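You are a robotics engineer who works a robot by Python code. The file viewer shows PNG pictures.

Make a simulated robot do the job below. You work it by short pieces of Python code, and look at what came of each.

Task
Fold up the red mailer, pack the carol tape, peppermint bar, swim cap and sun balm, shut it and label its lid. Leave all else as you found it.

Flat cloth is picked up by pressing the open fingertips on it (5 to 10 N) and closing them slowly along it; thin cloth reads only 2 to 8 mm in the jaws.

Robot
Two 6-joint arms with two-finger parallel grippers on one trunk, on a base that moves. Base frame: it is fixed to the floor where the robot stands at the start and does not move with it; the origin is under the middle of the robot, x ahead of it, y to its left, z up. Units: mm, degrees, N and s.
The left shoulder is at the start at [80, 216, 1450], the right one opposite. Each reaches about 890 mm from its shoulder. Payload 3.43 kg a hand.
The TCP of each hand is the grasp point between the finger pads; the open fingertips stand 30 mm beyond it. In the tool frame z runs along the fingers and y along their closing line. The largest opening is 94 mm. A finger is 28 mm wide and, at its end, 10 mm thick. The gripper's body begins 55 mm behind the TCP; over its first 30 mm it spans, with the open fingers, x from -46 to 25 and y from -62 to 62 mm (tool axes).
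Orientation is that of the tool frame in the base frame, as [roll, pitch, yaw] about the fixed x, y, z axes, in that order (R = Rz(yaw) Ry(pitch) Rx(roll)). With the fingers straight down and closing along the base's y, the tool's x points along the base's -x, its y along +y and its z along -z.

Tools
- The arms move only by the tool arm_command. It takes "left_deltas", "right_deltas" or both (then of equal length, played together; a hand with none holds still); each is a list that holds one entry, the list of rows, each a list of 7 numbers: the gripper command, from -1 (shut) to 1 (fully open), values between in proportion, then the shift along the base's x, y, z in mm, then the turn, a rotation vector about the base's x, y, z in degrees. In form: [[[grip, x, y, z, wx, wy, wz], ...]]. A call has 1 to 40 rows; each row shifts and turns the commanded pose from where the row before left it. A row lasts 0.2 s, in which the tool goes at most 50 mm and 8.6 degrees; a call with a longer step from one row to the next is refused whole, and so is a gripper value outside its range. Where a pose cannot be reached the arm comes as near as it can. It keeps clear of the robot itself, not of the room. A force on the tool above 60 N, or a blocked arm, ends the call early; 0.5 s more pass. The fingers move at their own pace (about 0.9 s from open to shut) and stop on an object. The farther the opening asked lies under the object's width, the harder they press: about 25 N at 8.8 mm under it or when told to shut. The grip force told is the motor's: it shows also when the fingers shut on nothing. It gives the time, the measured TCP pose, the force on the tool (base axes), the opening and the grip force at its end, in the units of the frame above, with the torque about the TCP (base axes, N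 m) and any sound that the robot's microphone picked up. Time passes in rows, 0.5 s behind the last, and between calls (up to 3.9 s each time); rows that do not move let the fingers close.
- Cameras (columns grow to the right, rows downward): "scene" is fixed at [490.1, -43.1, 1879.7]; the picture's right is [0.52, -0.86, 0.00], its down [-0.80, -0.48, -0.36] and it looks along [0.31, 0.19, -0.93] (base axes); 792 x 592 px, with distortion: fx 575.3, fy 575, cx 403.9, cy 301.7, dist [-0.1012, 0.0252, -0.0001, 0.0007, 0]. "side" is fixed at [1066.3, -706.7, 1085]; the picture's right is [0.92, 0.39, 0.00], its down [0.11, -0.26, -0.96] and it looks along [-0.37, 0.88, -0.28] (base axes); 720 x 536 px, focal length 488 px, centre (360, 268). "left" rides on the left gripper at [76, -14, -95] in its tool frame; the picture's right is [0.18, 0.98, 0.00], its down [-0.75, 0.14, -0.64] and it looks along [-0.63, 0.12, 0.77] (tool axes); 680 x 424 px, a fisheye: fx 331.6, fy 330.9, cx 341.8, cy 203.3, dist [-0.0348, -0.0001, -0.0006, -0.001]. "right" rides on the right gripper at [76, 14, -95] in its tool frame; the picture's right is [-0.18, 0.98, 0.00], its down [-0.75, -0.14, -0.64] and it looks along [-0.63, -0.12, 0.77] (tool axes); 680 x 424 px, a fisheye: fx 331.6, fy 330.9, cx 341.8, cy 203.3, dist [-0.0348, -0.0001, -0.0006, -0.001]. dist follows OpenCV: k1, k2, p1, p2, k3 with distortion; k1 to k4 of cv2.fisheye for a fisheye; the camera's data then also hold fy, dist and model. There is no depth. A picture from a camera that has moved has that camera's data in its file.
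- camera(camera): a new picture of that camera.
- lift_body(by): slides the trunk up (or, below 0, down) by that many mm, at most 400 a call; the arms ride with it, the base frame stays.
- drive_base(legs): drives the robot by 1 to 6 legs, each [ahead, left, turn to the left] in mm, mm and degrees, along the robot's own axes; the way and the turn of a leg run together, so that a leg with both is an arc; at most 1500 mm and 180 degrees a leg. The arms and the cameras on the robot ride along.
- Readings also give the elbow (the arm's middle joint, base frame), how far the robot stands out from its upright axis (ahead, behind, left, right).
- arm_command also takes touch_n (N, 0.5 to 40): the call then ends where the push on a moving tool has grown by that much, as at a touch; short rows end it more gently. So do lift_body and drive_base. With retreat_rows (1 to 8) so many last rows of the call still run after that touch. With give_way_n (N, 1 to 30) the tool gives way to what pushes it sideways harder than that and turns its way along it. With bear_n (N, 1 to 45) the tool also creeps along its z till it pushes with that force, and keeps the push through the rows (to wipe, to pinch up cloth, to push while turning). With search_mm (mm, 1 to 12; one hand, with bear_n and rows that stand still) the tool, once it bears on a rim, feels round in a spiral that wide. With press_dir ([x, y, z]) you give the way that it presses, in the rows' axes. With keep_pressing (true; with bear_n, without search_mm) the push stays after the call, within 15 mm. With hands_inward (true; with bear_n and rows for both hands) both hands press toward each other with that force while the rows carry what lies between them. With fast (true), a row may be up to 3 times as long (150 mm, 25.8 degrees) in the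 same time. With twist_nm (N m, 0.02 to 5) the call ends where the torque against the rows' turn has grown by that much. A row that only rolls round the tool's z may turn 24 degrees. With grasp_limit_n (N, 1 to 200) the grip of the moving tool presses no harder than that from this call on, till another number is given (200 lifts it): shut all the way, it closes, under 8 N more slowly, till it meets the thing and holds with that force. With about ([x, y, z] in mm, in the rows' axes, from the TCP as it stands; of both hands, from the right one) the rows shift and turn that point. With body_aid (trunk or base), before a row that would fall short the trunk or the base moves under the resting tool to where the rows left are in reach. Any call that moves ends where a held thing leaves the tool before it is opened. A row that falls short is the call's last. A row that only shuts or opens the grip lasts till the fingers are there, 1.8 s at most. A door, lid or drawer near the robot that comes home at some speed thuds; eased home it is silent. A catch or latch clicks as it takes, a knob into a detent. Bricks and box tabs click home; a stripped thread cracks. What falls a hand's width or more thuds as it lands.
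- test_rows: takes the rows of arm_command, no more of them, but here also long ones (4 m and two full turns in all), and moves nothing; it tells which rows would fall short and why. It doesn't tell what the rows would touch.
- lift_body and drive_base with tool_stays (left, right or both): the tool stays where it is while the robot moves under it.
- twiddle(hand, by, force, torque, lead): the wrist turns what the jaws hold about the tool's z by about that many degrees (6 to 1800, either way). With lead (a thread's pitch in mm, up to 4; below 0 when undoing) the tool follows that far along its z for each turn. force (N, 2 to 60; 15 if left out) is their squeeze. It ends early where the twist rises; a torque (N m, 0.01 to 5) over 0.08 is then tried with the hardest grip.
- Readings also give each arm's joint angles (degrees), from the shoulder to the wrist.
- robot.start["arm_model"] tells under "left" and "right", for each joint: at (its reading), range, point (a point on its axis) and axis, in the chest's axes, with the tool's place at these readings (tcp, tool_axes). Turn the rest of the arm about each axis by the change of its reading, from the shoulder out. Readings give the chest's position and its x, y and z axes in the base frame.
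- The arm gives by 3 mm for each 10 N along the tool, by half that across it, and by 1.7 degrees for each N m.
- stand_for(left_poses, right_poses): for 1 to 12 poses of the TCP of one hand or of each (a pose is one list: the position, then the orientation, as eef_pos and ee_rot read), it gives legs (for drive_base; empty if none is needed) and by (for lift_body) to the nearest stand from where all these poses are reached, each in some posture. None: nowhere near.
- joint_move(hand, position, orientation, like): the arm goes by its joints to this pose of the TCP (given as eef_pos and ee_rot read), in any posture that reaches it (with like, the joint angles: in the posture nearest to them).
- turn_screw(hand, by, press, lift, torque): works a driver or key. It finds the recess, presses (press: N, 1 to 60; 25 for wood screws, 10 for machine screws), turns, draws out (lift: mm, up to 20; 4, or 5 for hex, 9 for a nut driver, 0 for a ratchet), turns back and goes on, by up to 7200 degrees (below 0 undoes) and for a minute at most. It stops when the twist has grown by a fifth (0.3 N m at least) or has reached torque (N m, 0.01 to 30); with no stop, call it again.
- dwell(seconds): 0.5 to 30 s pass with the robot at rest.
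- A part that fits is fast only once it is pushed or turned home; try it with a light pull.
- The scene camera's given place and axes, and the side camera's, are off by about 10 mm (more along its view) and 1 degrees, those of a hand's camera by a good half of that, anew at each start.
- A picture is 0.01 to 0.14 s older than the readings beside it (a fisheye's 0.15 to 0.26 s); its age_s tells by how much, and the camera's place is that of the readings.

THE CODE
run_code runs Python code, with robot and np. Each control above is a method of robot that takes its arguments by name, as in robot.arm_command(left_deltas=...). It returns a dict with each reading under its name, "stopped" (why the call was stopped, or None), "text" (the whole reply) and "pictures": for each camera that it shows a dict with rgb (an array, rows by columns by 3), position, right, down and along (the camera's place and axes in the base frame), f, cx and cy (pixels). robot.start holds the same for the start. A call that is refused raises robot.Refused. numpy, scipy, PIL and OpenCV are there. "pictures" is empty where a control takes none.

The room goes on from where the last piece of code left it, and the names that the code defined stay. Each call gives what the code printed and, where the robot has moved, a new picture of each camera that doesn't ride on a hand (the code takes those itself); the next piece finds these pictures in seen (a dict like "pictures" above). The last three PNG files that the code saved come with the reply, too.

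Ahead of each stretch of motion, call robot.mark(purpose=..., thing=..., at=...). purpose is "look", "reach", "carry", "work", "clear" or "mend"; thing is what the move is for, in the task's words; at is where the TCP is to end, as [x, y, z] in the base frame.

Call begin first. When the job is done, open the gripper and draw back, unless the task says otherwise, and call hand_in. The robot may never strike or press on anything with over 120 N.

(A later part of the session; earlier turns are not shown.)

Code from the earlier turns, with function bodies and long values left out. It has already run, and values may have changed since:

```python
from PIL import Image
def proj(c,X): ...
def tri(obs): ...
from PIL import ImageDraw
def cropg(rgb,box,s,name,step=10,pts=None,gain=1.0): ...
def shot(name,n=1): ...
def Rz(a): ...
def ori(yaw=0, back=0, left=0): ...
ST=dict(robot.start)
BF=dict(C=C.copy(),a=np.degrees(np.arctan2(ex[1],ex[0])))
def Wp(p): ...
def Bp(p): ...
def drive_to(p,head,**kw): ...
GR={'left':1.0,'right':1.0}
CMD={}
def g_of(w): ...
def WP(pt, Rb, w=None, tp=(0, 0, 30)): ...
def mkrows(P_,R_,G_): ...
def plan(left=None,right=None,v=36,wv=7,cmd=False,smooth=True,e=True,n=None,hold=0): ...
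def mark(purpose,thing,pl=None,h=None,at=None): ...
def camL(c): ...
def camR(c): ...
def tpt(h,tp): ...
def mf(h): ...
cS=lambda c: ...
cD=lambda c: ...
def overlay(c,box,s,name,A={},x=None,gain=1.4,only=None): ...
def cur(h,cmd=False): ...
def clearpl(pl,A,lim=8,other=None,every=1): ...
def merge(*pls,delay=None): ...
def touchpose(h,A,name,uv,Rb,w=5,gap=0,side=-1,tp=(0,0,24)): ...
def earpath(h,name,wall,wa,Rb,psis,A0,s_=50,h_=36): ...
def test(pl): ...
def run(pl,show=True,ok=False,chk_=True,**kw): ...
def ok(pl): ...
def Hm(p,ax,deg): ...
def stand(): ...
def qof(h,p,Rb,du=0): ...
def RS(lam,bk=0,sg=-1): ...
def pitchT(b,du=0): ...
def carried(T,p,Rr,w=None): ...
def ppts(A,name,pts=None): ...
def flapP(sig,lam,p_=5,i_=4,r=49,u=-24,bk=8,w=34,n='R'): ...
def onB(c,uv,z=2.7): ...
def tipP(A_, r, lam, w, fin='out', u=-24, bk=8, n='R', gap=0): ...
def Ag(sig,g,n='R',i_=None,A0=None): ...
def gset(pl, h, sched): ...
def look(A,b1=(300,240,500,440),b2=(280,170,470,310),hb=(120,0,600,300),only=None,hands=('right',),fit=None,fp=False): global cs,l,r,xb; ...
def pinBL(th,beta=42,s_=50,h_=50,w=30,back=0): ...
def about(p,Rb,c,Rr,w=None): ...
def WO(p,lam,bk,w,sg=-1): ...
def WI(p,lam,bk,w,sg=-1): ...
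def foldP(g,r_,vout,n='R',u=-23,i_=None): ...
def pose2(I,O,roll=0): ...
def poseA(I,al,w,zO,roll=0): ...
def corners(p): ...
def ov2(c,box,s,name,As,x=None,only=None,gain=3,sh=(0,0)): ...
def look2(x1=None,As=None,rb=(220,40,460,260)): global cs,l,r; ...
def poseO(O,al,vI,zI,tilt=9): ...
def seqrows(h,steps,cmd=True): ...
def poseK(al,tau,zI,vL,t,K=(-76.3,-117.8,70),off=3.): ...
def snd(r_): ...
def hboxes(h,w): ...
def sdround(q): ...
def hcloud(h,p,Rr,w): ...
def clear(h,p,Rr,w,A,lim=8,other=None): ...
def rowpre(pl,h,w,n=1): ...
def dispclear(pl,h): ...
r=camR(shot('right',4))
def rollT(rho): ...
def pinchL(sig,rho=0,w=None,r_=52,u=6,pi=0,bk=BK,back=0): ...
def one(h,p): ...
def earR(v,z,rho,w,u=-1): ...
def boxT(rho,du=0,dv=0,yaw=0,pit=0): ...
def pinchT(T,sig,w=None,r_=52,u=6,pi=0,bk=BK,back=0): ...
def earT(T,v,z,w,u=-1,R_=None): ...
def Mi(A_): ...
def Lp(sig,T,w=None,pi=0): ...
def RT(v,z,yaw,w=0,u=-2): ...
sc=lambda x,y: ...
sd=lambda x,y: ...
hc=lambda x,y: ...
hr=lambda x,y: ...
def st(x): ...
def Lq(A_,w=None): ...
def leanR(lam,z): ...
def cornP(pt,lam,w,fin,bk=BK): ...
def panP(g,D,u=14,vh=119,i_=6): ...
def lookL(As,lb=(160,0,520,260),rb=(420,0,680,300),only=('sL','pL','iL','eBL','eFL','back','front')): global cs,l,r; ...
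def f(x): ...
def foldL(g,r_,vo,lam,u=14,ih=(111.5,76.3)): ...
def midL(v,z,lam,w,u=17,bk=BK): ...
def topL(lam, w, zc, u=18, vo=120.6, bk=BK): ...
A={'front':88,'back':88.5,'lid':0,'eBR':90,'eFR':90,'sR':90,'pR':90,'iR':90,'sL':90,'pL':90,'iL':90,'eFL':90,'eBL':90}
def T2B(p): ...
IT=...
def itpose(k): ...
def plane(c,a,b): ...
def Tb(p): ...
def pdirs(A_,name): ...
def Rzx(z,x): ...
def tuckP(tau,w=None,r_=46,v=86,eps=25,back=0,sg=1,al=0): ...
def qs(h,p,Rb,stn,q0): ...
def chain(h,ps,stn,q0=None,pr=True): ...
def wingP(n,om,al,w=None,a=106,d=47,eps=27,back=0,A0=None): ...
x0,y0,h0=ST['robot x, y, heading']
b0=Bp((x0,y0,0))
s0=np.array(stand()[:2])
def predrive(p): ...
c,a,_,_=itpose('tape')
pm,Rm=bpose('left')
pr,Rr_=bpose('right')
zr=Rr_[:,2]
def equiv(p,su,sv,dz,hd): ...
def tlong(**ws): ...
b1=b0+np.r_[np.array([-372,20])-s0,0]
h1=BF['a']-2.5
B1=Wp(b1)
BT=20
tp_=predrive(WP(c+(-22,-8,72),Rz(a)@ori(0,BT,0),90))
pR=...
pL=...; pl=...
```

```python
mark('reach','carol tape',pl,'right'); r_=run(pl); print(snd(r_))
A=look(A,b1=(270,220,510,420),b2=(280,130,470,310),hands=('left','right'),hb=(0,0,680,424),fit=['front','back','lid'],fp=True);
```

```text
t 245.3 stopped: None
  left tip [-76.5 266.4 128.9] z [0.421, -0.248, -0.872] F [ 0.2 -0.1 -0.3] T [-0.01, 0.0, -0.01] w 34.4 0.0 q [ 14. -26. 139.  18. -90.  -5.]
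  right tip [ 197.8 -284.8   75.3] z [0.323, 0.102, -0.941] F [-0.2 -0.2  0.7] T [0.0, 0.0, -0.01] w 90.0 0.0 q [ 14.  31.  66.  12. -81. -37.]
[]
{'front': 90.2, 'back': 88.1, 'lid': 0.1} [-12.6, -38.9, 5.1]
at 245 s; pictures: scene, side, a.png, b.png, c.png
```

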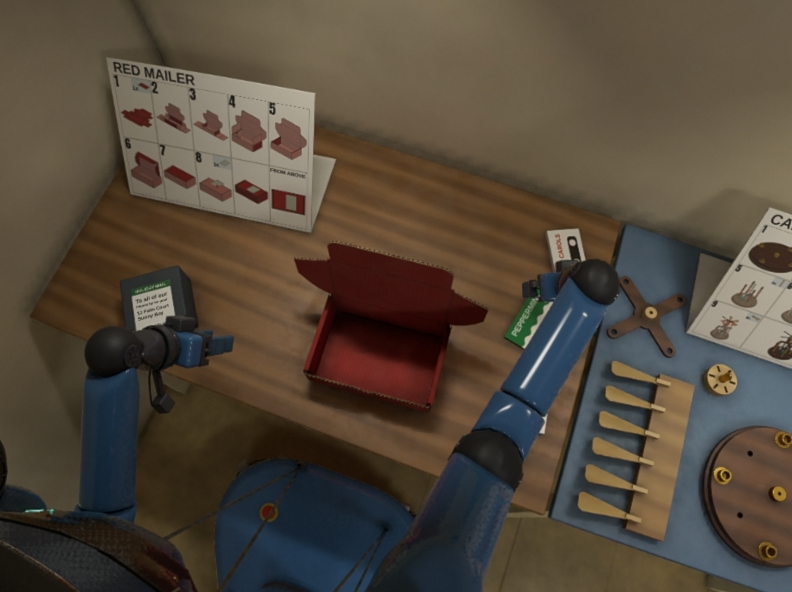

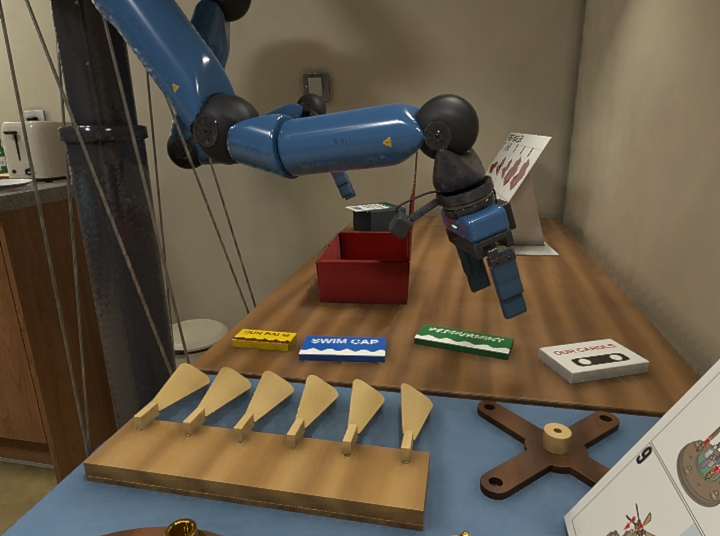

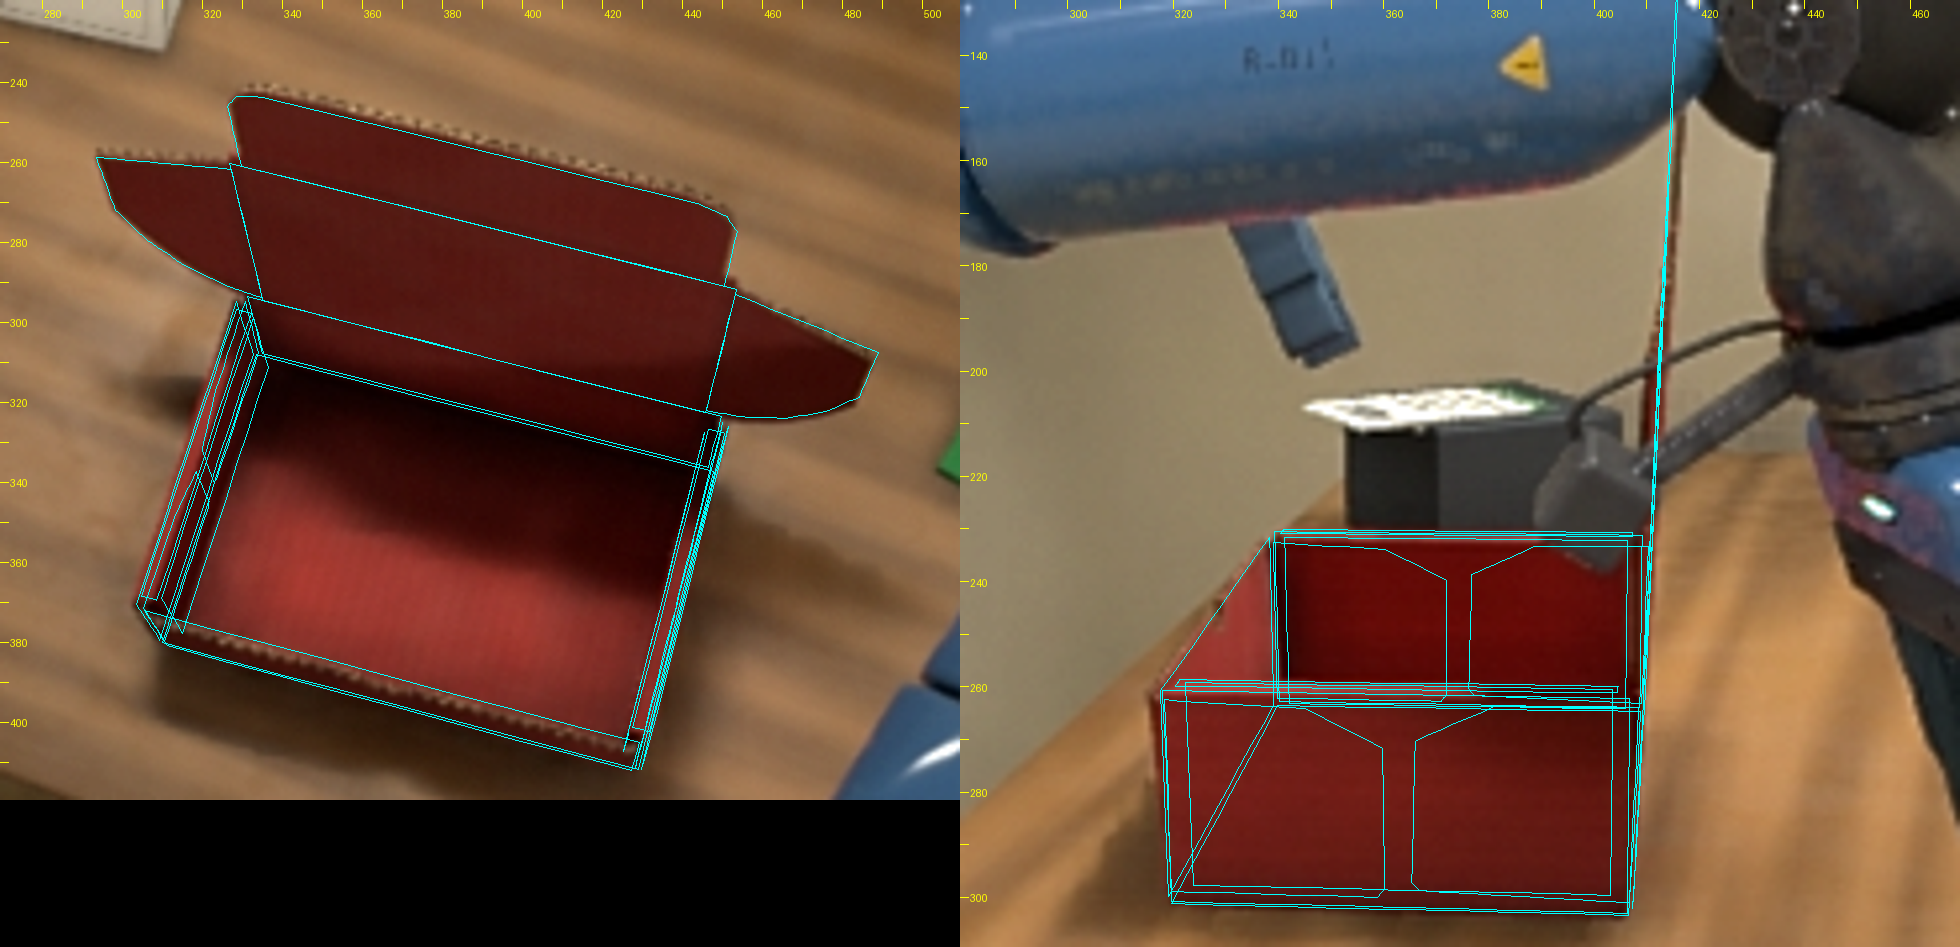

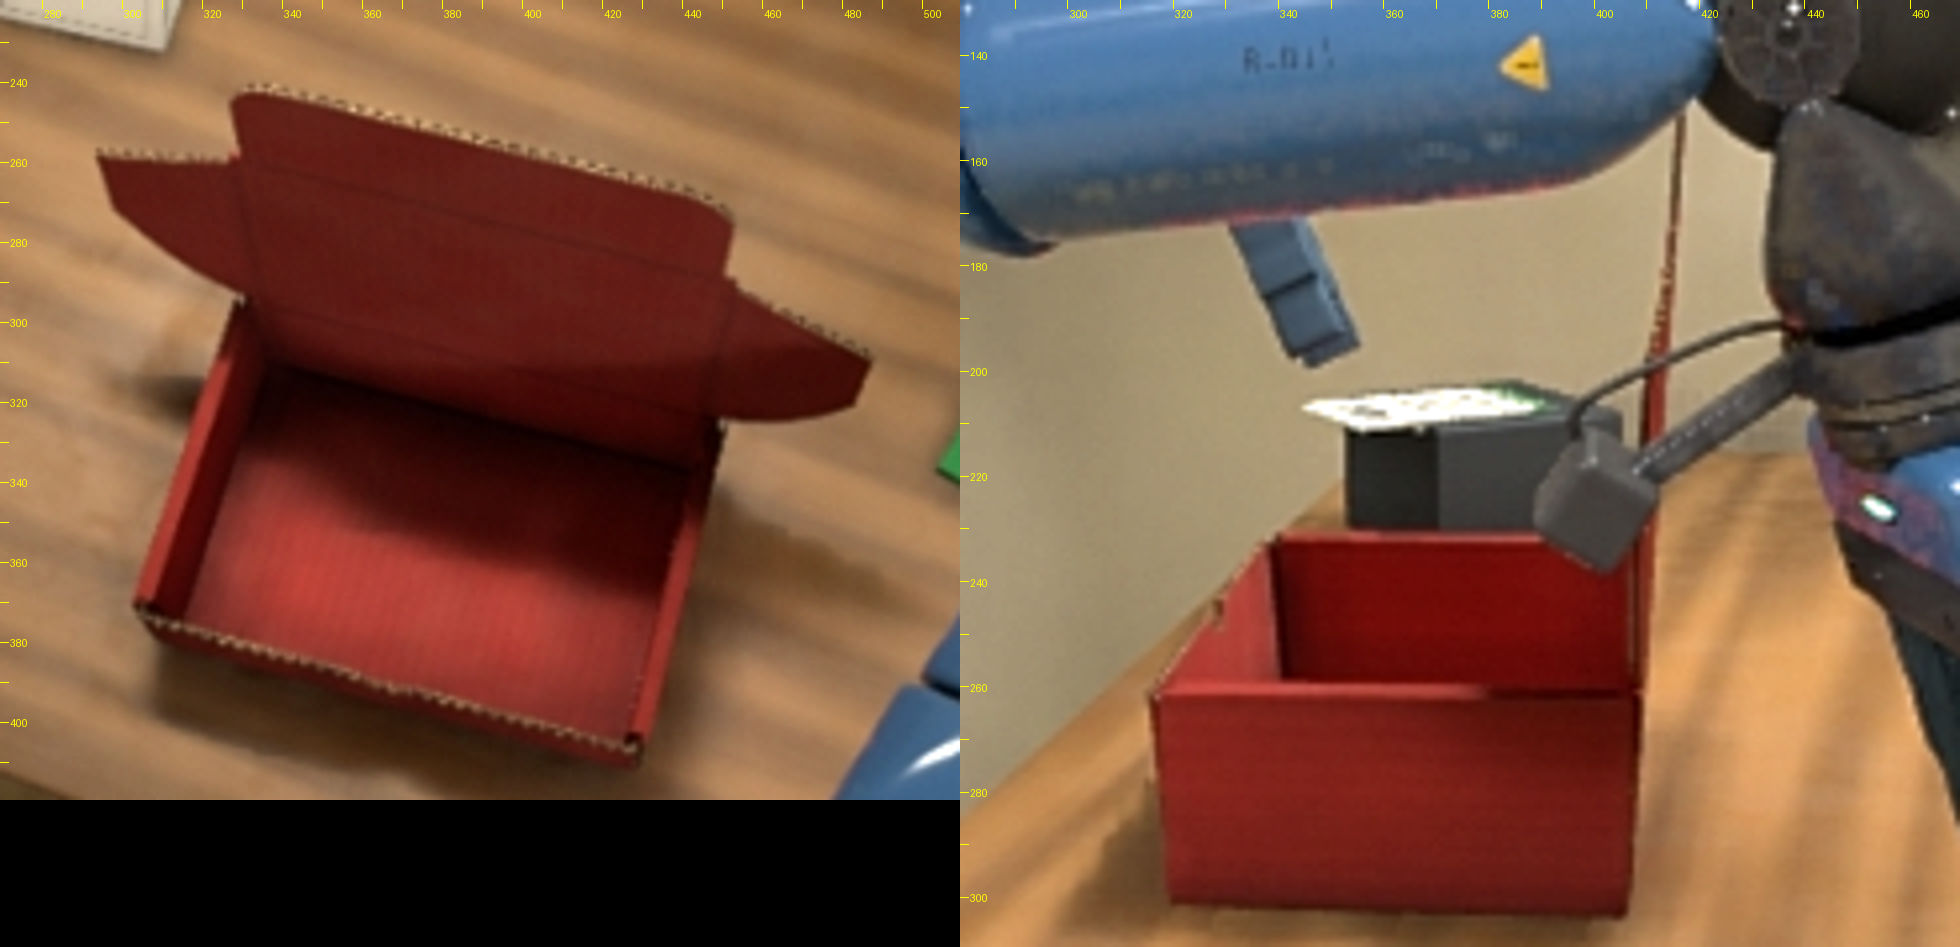

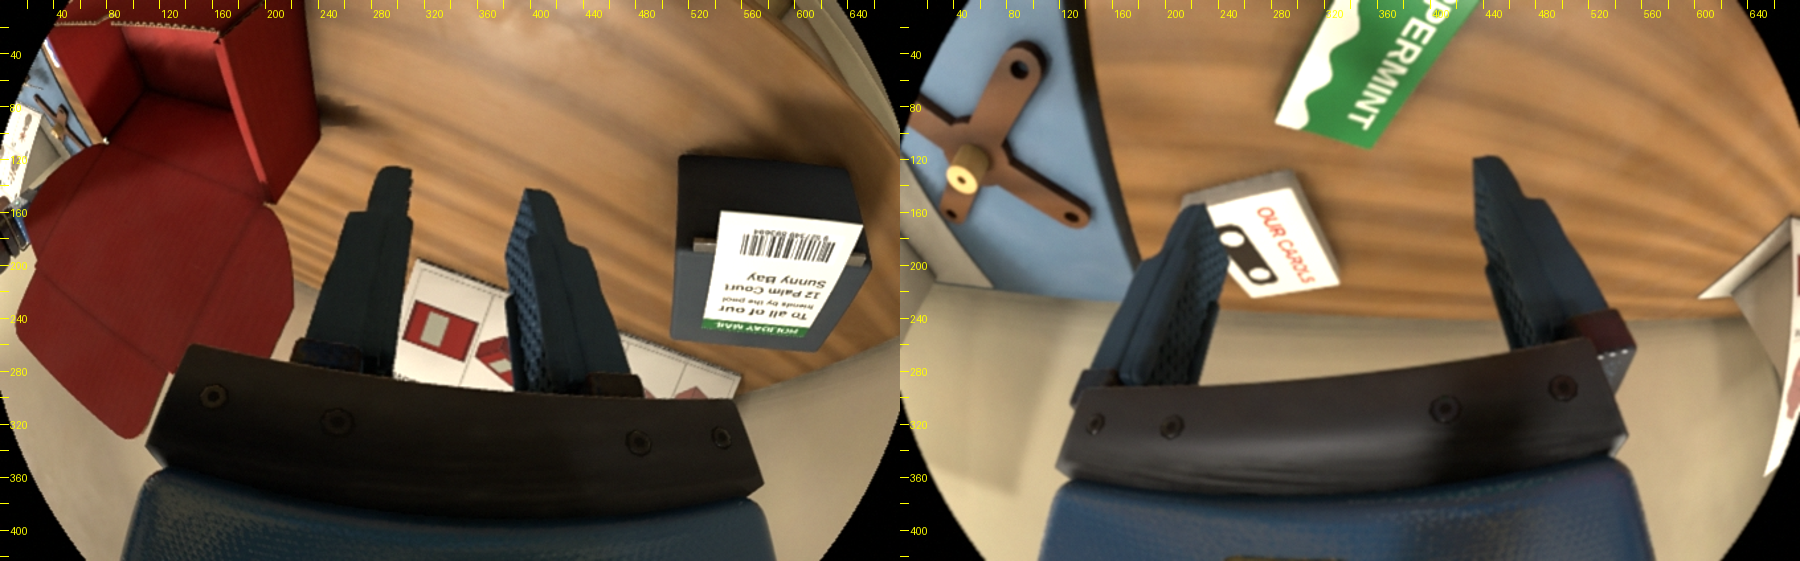

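```python
l_lab1=camL(shot('left',4)); r_t1=r
mark('reach','carol tape',at=WP(c+(-22,-8,72),Rz(a)@ori(0,BT,0),90)[0]); r_=drive_to(B1[:2],h1); CMD.clear(); print(stand(),ST['robot x, y, heading'])
r=camR(shot('right',3)); l_lab2=camL(shot('left',4))
def itov(cam,k,name,box=(160,0,520,260),s=4,q=None):
    q=np.array([T2B((*x,IT[k][1])) for x in IT[k][0]]) if q is None else q
    im=cropg(cam['rgb'],box,s,name,gain=1.0); d=ImageDraw.Draw(im); uv=(proj(cam,[Wp(x) for x in q])-box[:2]+.5)*s
    d.line([tuple(x) for x in uv]+[tuple(uv[0])],fill='cyan'); im.save(name)
itov(r,'tape','a.png')
```

```text
t 246.6 stopped: None
  left tip [  2.6 213.8 127.8] z [0.428, -0.23, -0.874] F [0.5 0.2 0. ] T [0.03, 0.01, 0.0] w 34.4 0.0 q [ 14. -26. 139.  18. -90.  -5.]
  right tip [ 296.5 -326.5   71.5] z [0.318, 0.116, -0.941] F [ 0.6 -0.4 -0.4] T [0.0, 0.0, 0.04] w 90.0 0.0 q [ 14.  31.  66.  12. -80. -36.]
(np.float64(-365.6205216457302), np.float64(16.282085361677805), np.float64(1367.7607034557284)) [358.5, 50.0, 13.6]
at 247 s; pictures: scene, side, a.png
```

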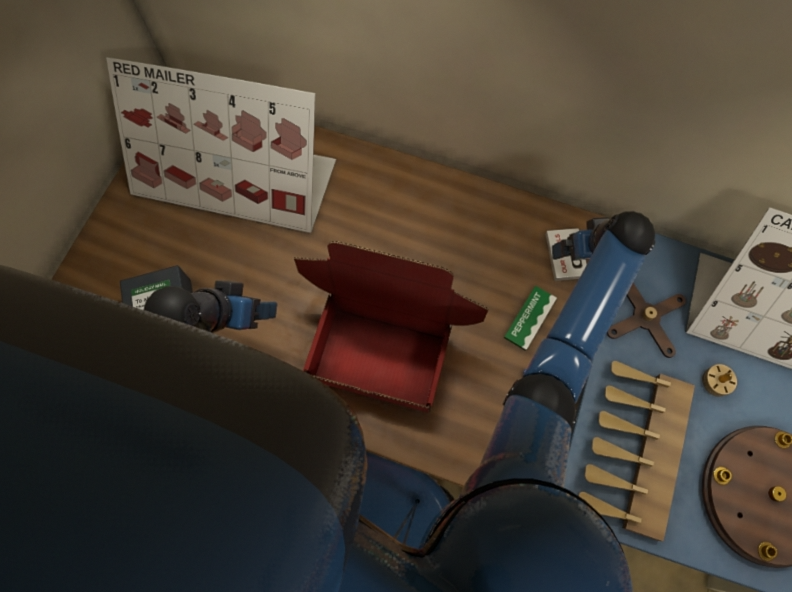

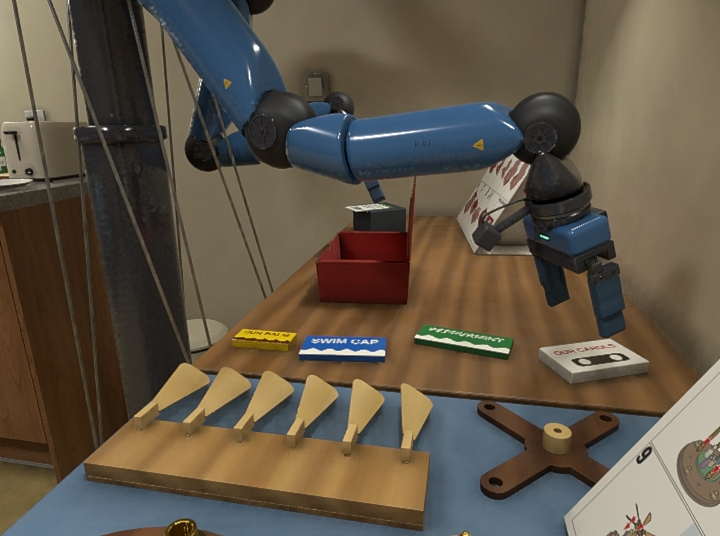

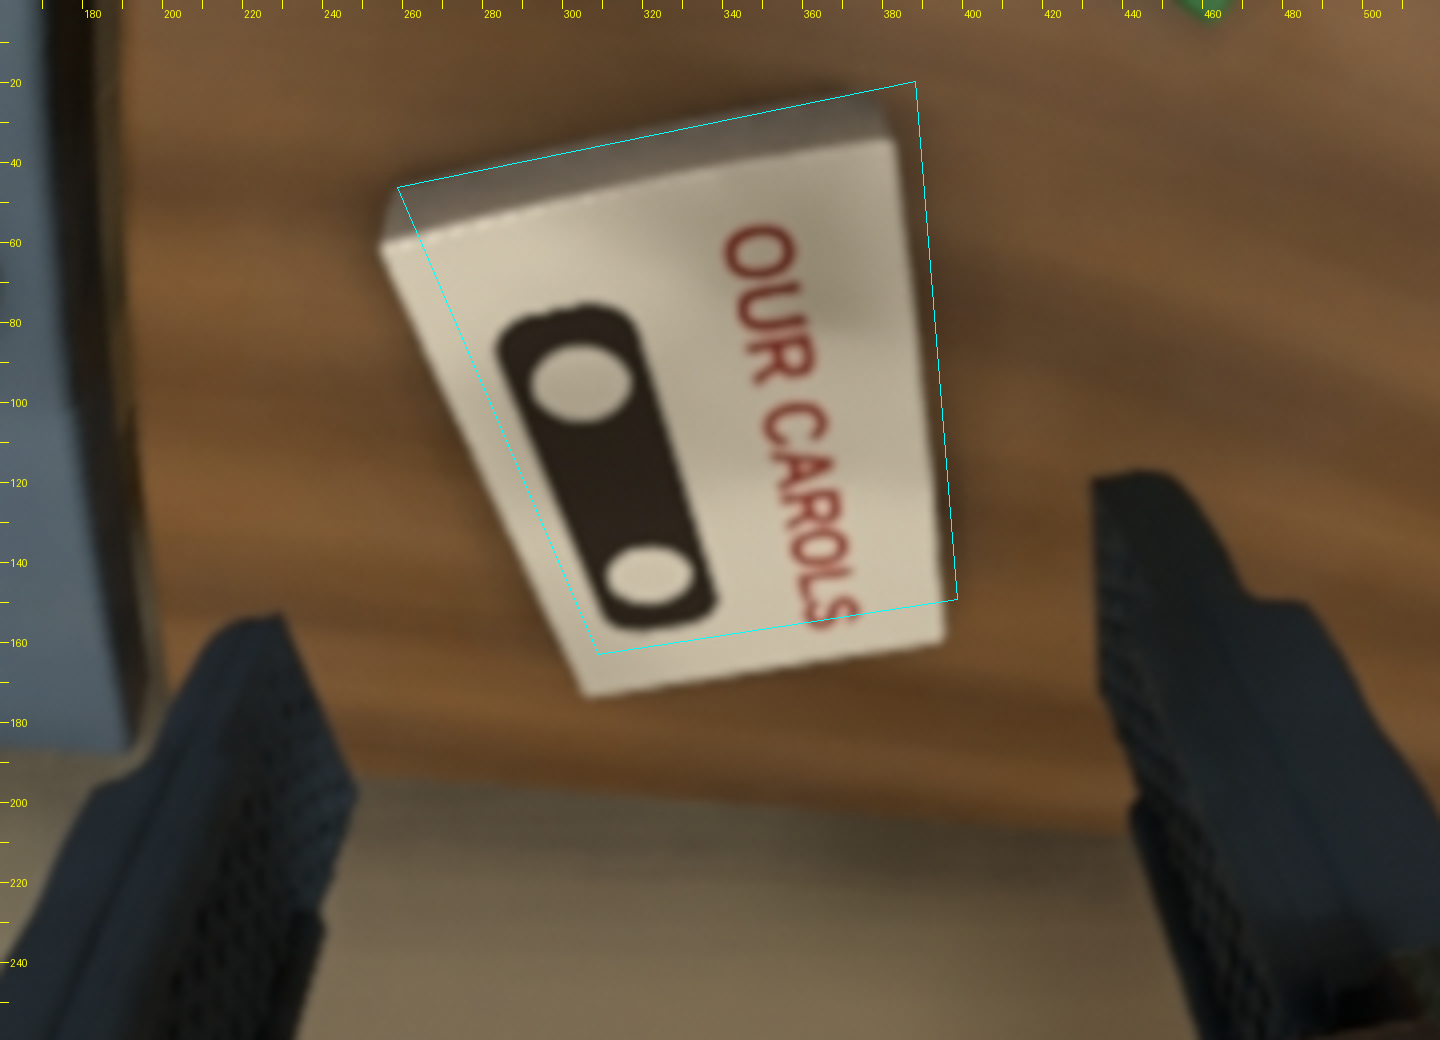

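```python
top=[(395.5,159.5),(305.5,173.5),(254,60.5),(382,33.5)]
for hz in(12,14,16): print(hz,[onB(r,[p],hz).round(1)[:2].tolist() for p in top])
print('foot',[onB(r,[p],0).round(1)[:2].tolist() for p in((257.5,47.5),(379,23))])
print('old',[T2B((*x,13)).round(1)[:2].tolist() for x in IT['tape'][0]])
itov(r_t1,'tape','a.png',(190,110,350,240),8)
a_=np.array(cropg(l_lab1['rgb'],(490,100,680,280),5,'b.png')); b_=np.array(cropg(l_lab2['rgb'],(500,60,680,240),5,'b.png'))
Image.fromarray(np.hstack([a_,b_])).save('b.png')
overlay(l_lab2,(0,0,400,424),3,'c.png',A,None,gain=1.5);
```

```text
12 [[369.0, -265.6], [394.0, -333.1], [287.9, -371.8], [262.6, -305.1]]
14 [[366.6, -266.7], [391.2, -333.3], [286.5, -371.6], [261.5, -305.7]]
16 [[364.2, -267.8], [388.5, -333.5], [285.1, -371.3], [260.4, -306.3]]
foot [[286.5, -371.4], [262.2, -305.0]]
old [[355.5, -267.4], [379.1, -331.6], [277.6, -369.1], [253.0, -304.3]]
at 247 s; pictures: a.png, b.png, c.png
```

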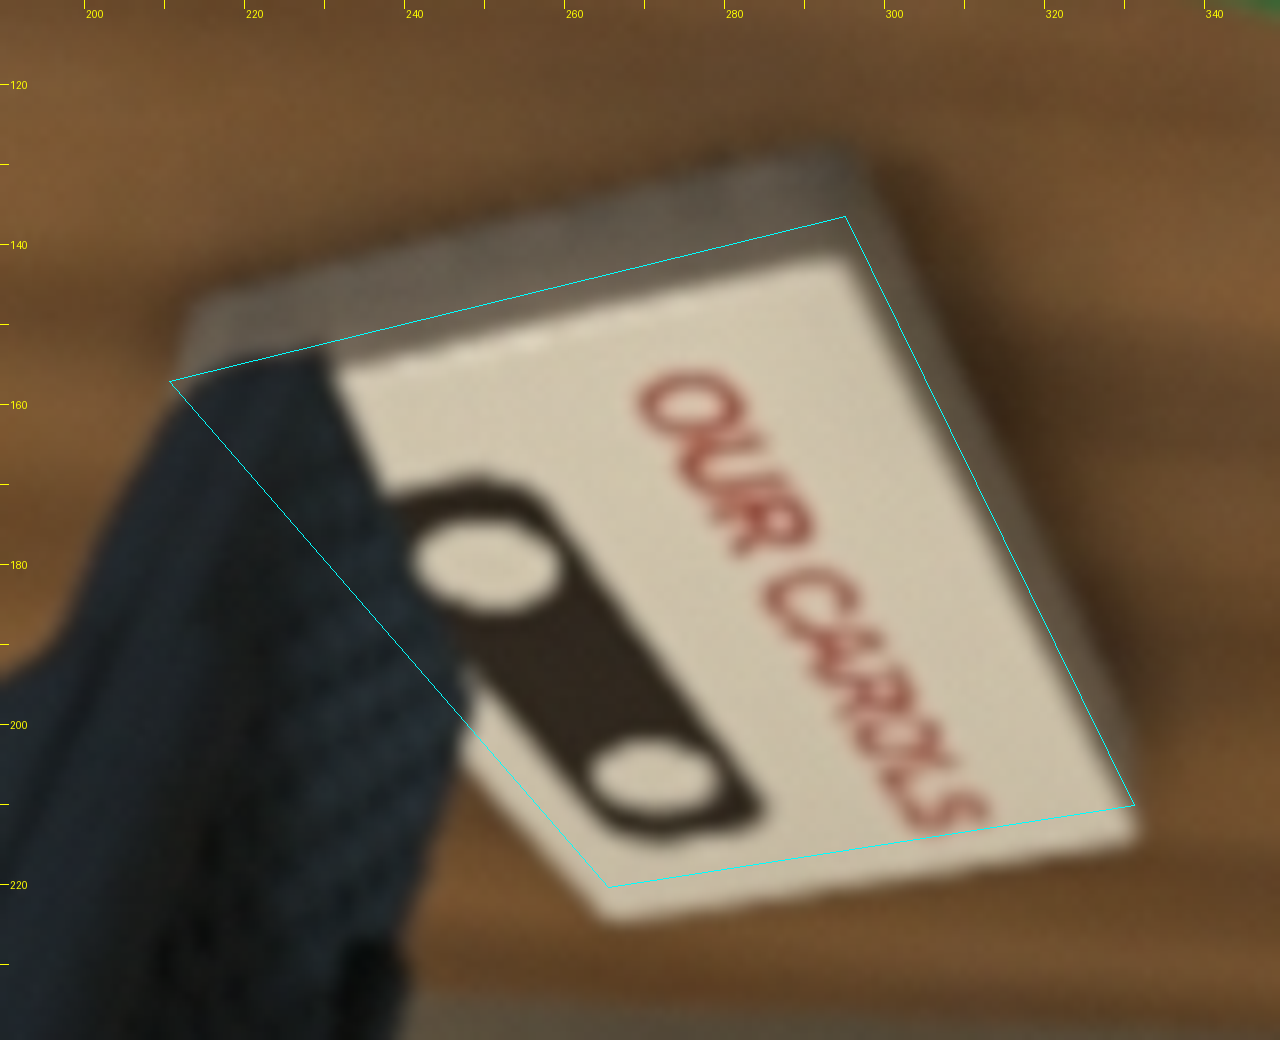

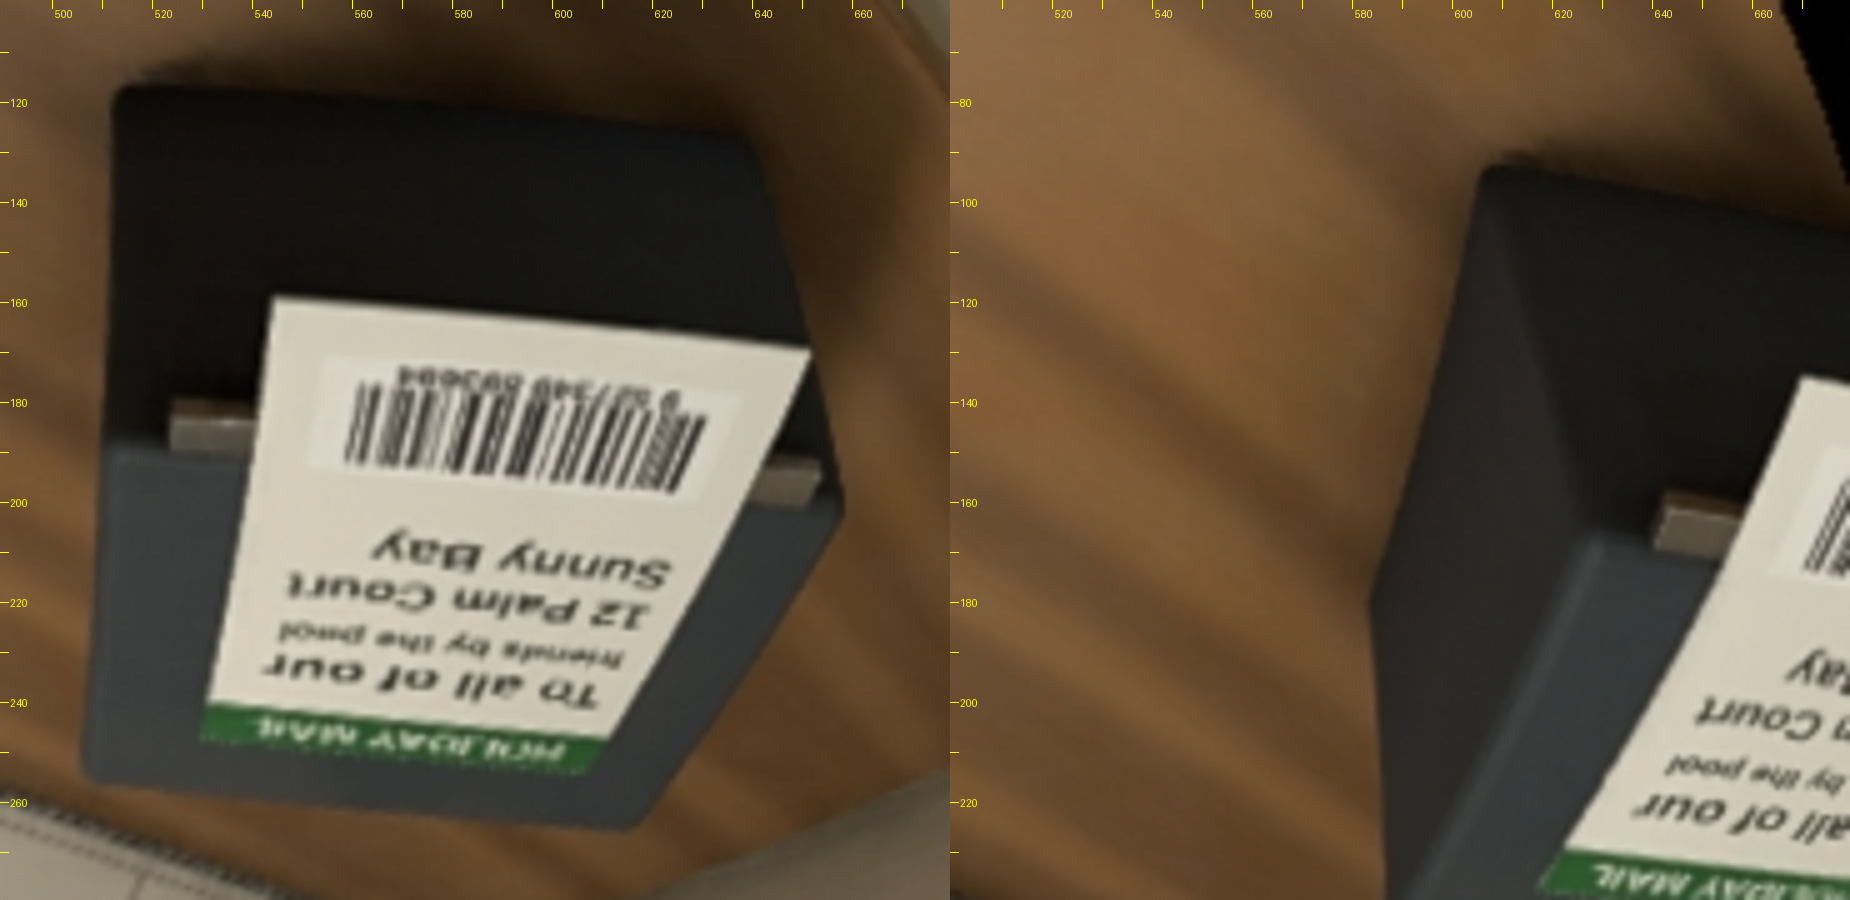

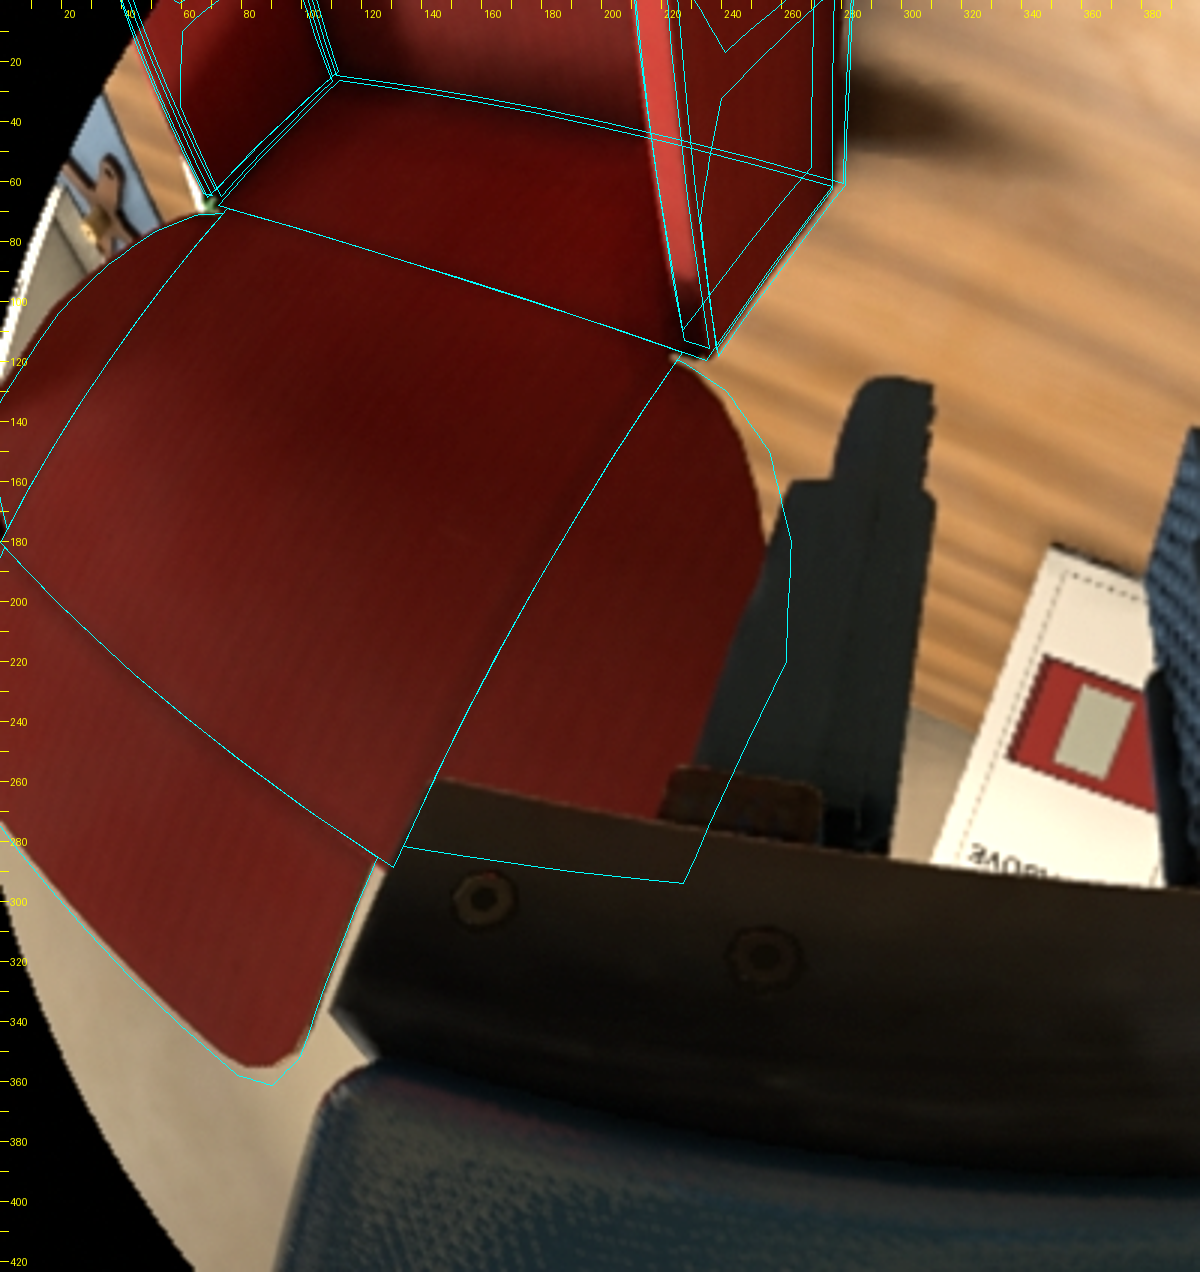

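```python
for p1,p2 in(((295,141.5),(382,33.5)),((332,214.5),(395.5,159.5)),((265,224.5),(305.5,173.5)),((295.5,127.5),(379,23)),((213.5,146.5),(257.5,47.5))):
    X,e=tri([(r_t1,p1),(r,p2)]); print(Bp(X).round(1),e)
c2=cD(shot('side',2)); c1=cS(shot('scene',2))
im=cropg(c2['rgb'],(520,260,670,400),7,'a.png',gain=1.3); d=ImageDraw.Draw(im)
for P_ in [tpt('right',(x,y,30)) for x in(14,-14) for y in(45,-45,55,-55)]+[onB(r,[p],14) for p in top]:
    x,y=(proj(c2,[Wp(P_)])[0]-(520,260)+.5)*7; d.ellipse([x-3,y-3,x+3,y+3],outline='cyan')
im.save('a.png')
```

```text
[ 264.8 -304.     7.4] [array([0.3, 0.2]), array([-0.4, -0.3])]
[ 372.4 -264.3    8.8] [array([0.3, 0.3]), array([-0.3, -0.5])]
[ 397.8 -333.2    8.7] [array([0.4, 0.4]), array([-0.5, -0.6])]
[ 265.2 -303.7   -6.9] [array([0.7, 0.5]), array([-0.9, -0.7])]
[ 292.8 -373.1  -10.3] [array([0.5, 0.2]), array([-0.7, -0.4])]
at 247 s; pictures: a.png
```

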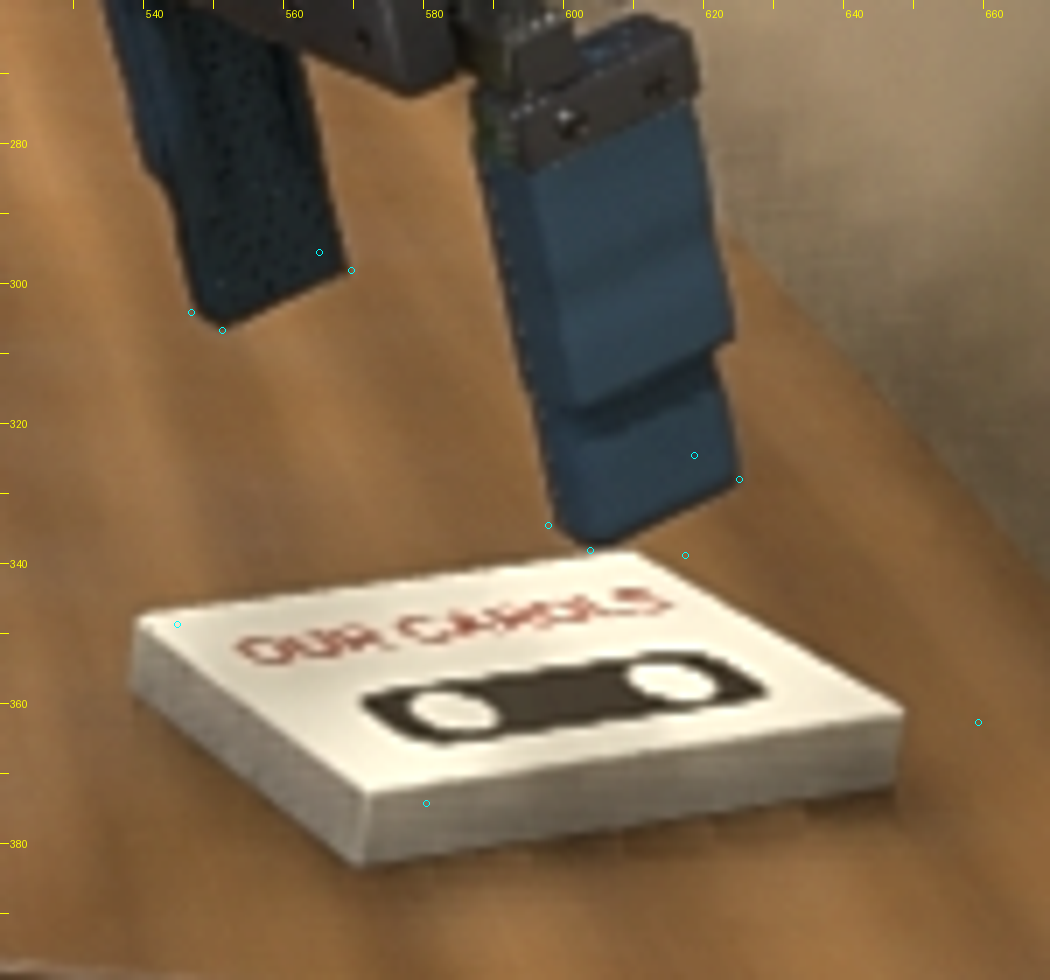

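```python
def graspP(c,a,bk,w,zc=1.5,dx=0,lam=0):
    R_=Rz(a)@ori(0,bk,lam); e=Rz(a)[:,0]; s=np.radians(bk)
    return WP(np.array([c[0],c[1],zc+14*np.sin(s)])+e*(dx+min(bk,20)/4),R_,w)
ct=np.array([318,-318.5,0]); at_=20.
for bk in(10,12,15,18,20):
    g=graspP(ct,at_,bk,88); print(bk,qof('right',g[0],g[1]))
```

```text
10 (array([ 10.,  53.,  12.,   6., -57., -36.]), 5)
12 (array([ 10.,  53.,  12.,   8., -56., -37.]), 1)
15 (array([ 11.,  45.,  27.,   9., -61., -37.]), 0)
18 (array([ 11.,  42.,  34.,  11., -61., -38.]), 0)
20 (array([ 12.,  40.,  37.,  13., -61., -39.]), 0)
at 247 s; pictures: none, as the robot has not moved
```

```python
g=graspP(ct,at_,18,88,zc=2)
pl=plan(right=[(g[0]+(-3,-1,28),g[1],90),g],v=26)
pl=gset(pl,'right',[(0,90)]); pl['rows']['right']+=[[g_of(62),0,0,0,0,0,0]]*2
mark('reach','carol tape',pl,'right'); r_=run(pl); GR['right']=g_of(62); print(tpt('right',(14,0,30)),mf('right'))
r=camR(shot('right',2)); itov(r,'tape','a.png',(140,0,540,300),3.5); c2=cD(shot('side',2)); cropg(c2['rgb'],(520,280,680,400),7,'b.png',gain=1.3);
```

```text
t 249.4 stopped: None
  left tip [  0.6 213.8 128.4] z [0.429, -0.232, -0.873] F [ 0.6 -0.2 -0.4] T [-0.01, -0.02, 0.0] w 34.4 0.1 q [ 14. -26. 139.  18. -90.  -5.]
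  right tip [ 319.8 -314.8   10.2] z [0.292, 0.102, -0.951] F [ 0.5 -0.8 -0.6] T [0.01, -0.0, -0.02] w 68.4 15.2 q [ 12.  40.  38.  11. -63. -38.]
[ 307.3 -319.3    5.8] [ 0.2  0.1 -0.1]
at 249 s; pictures: scene, side, a.png, b.png
```

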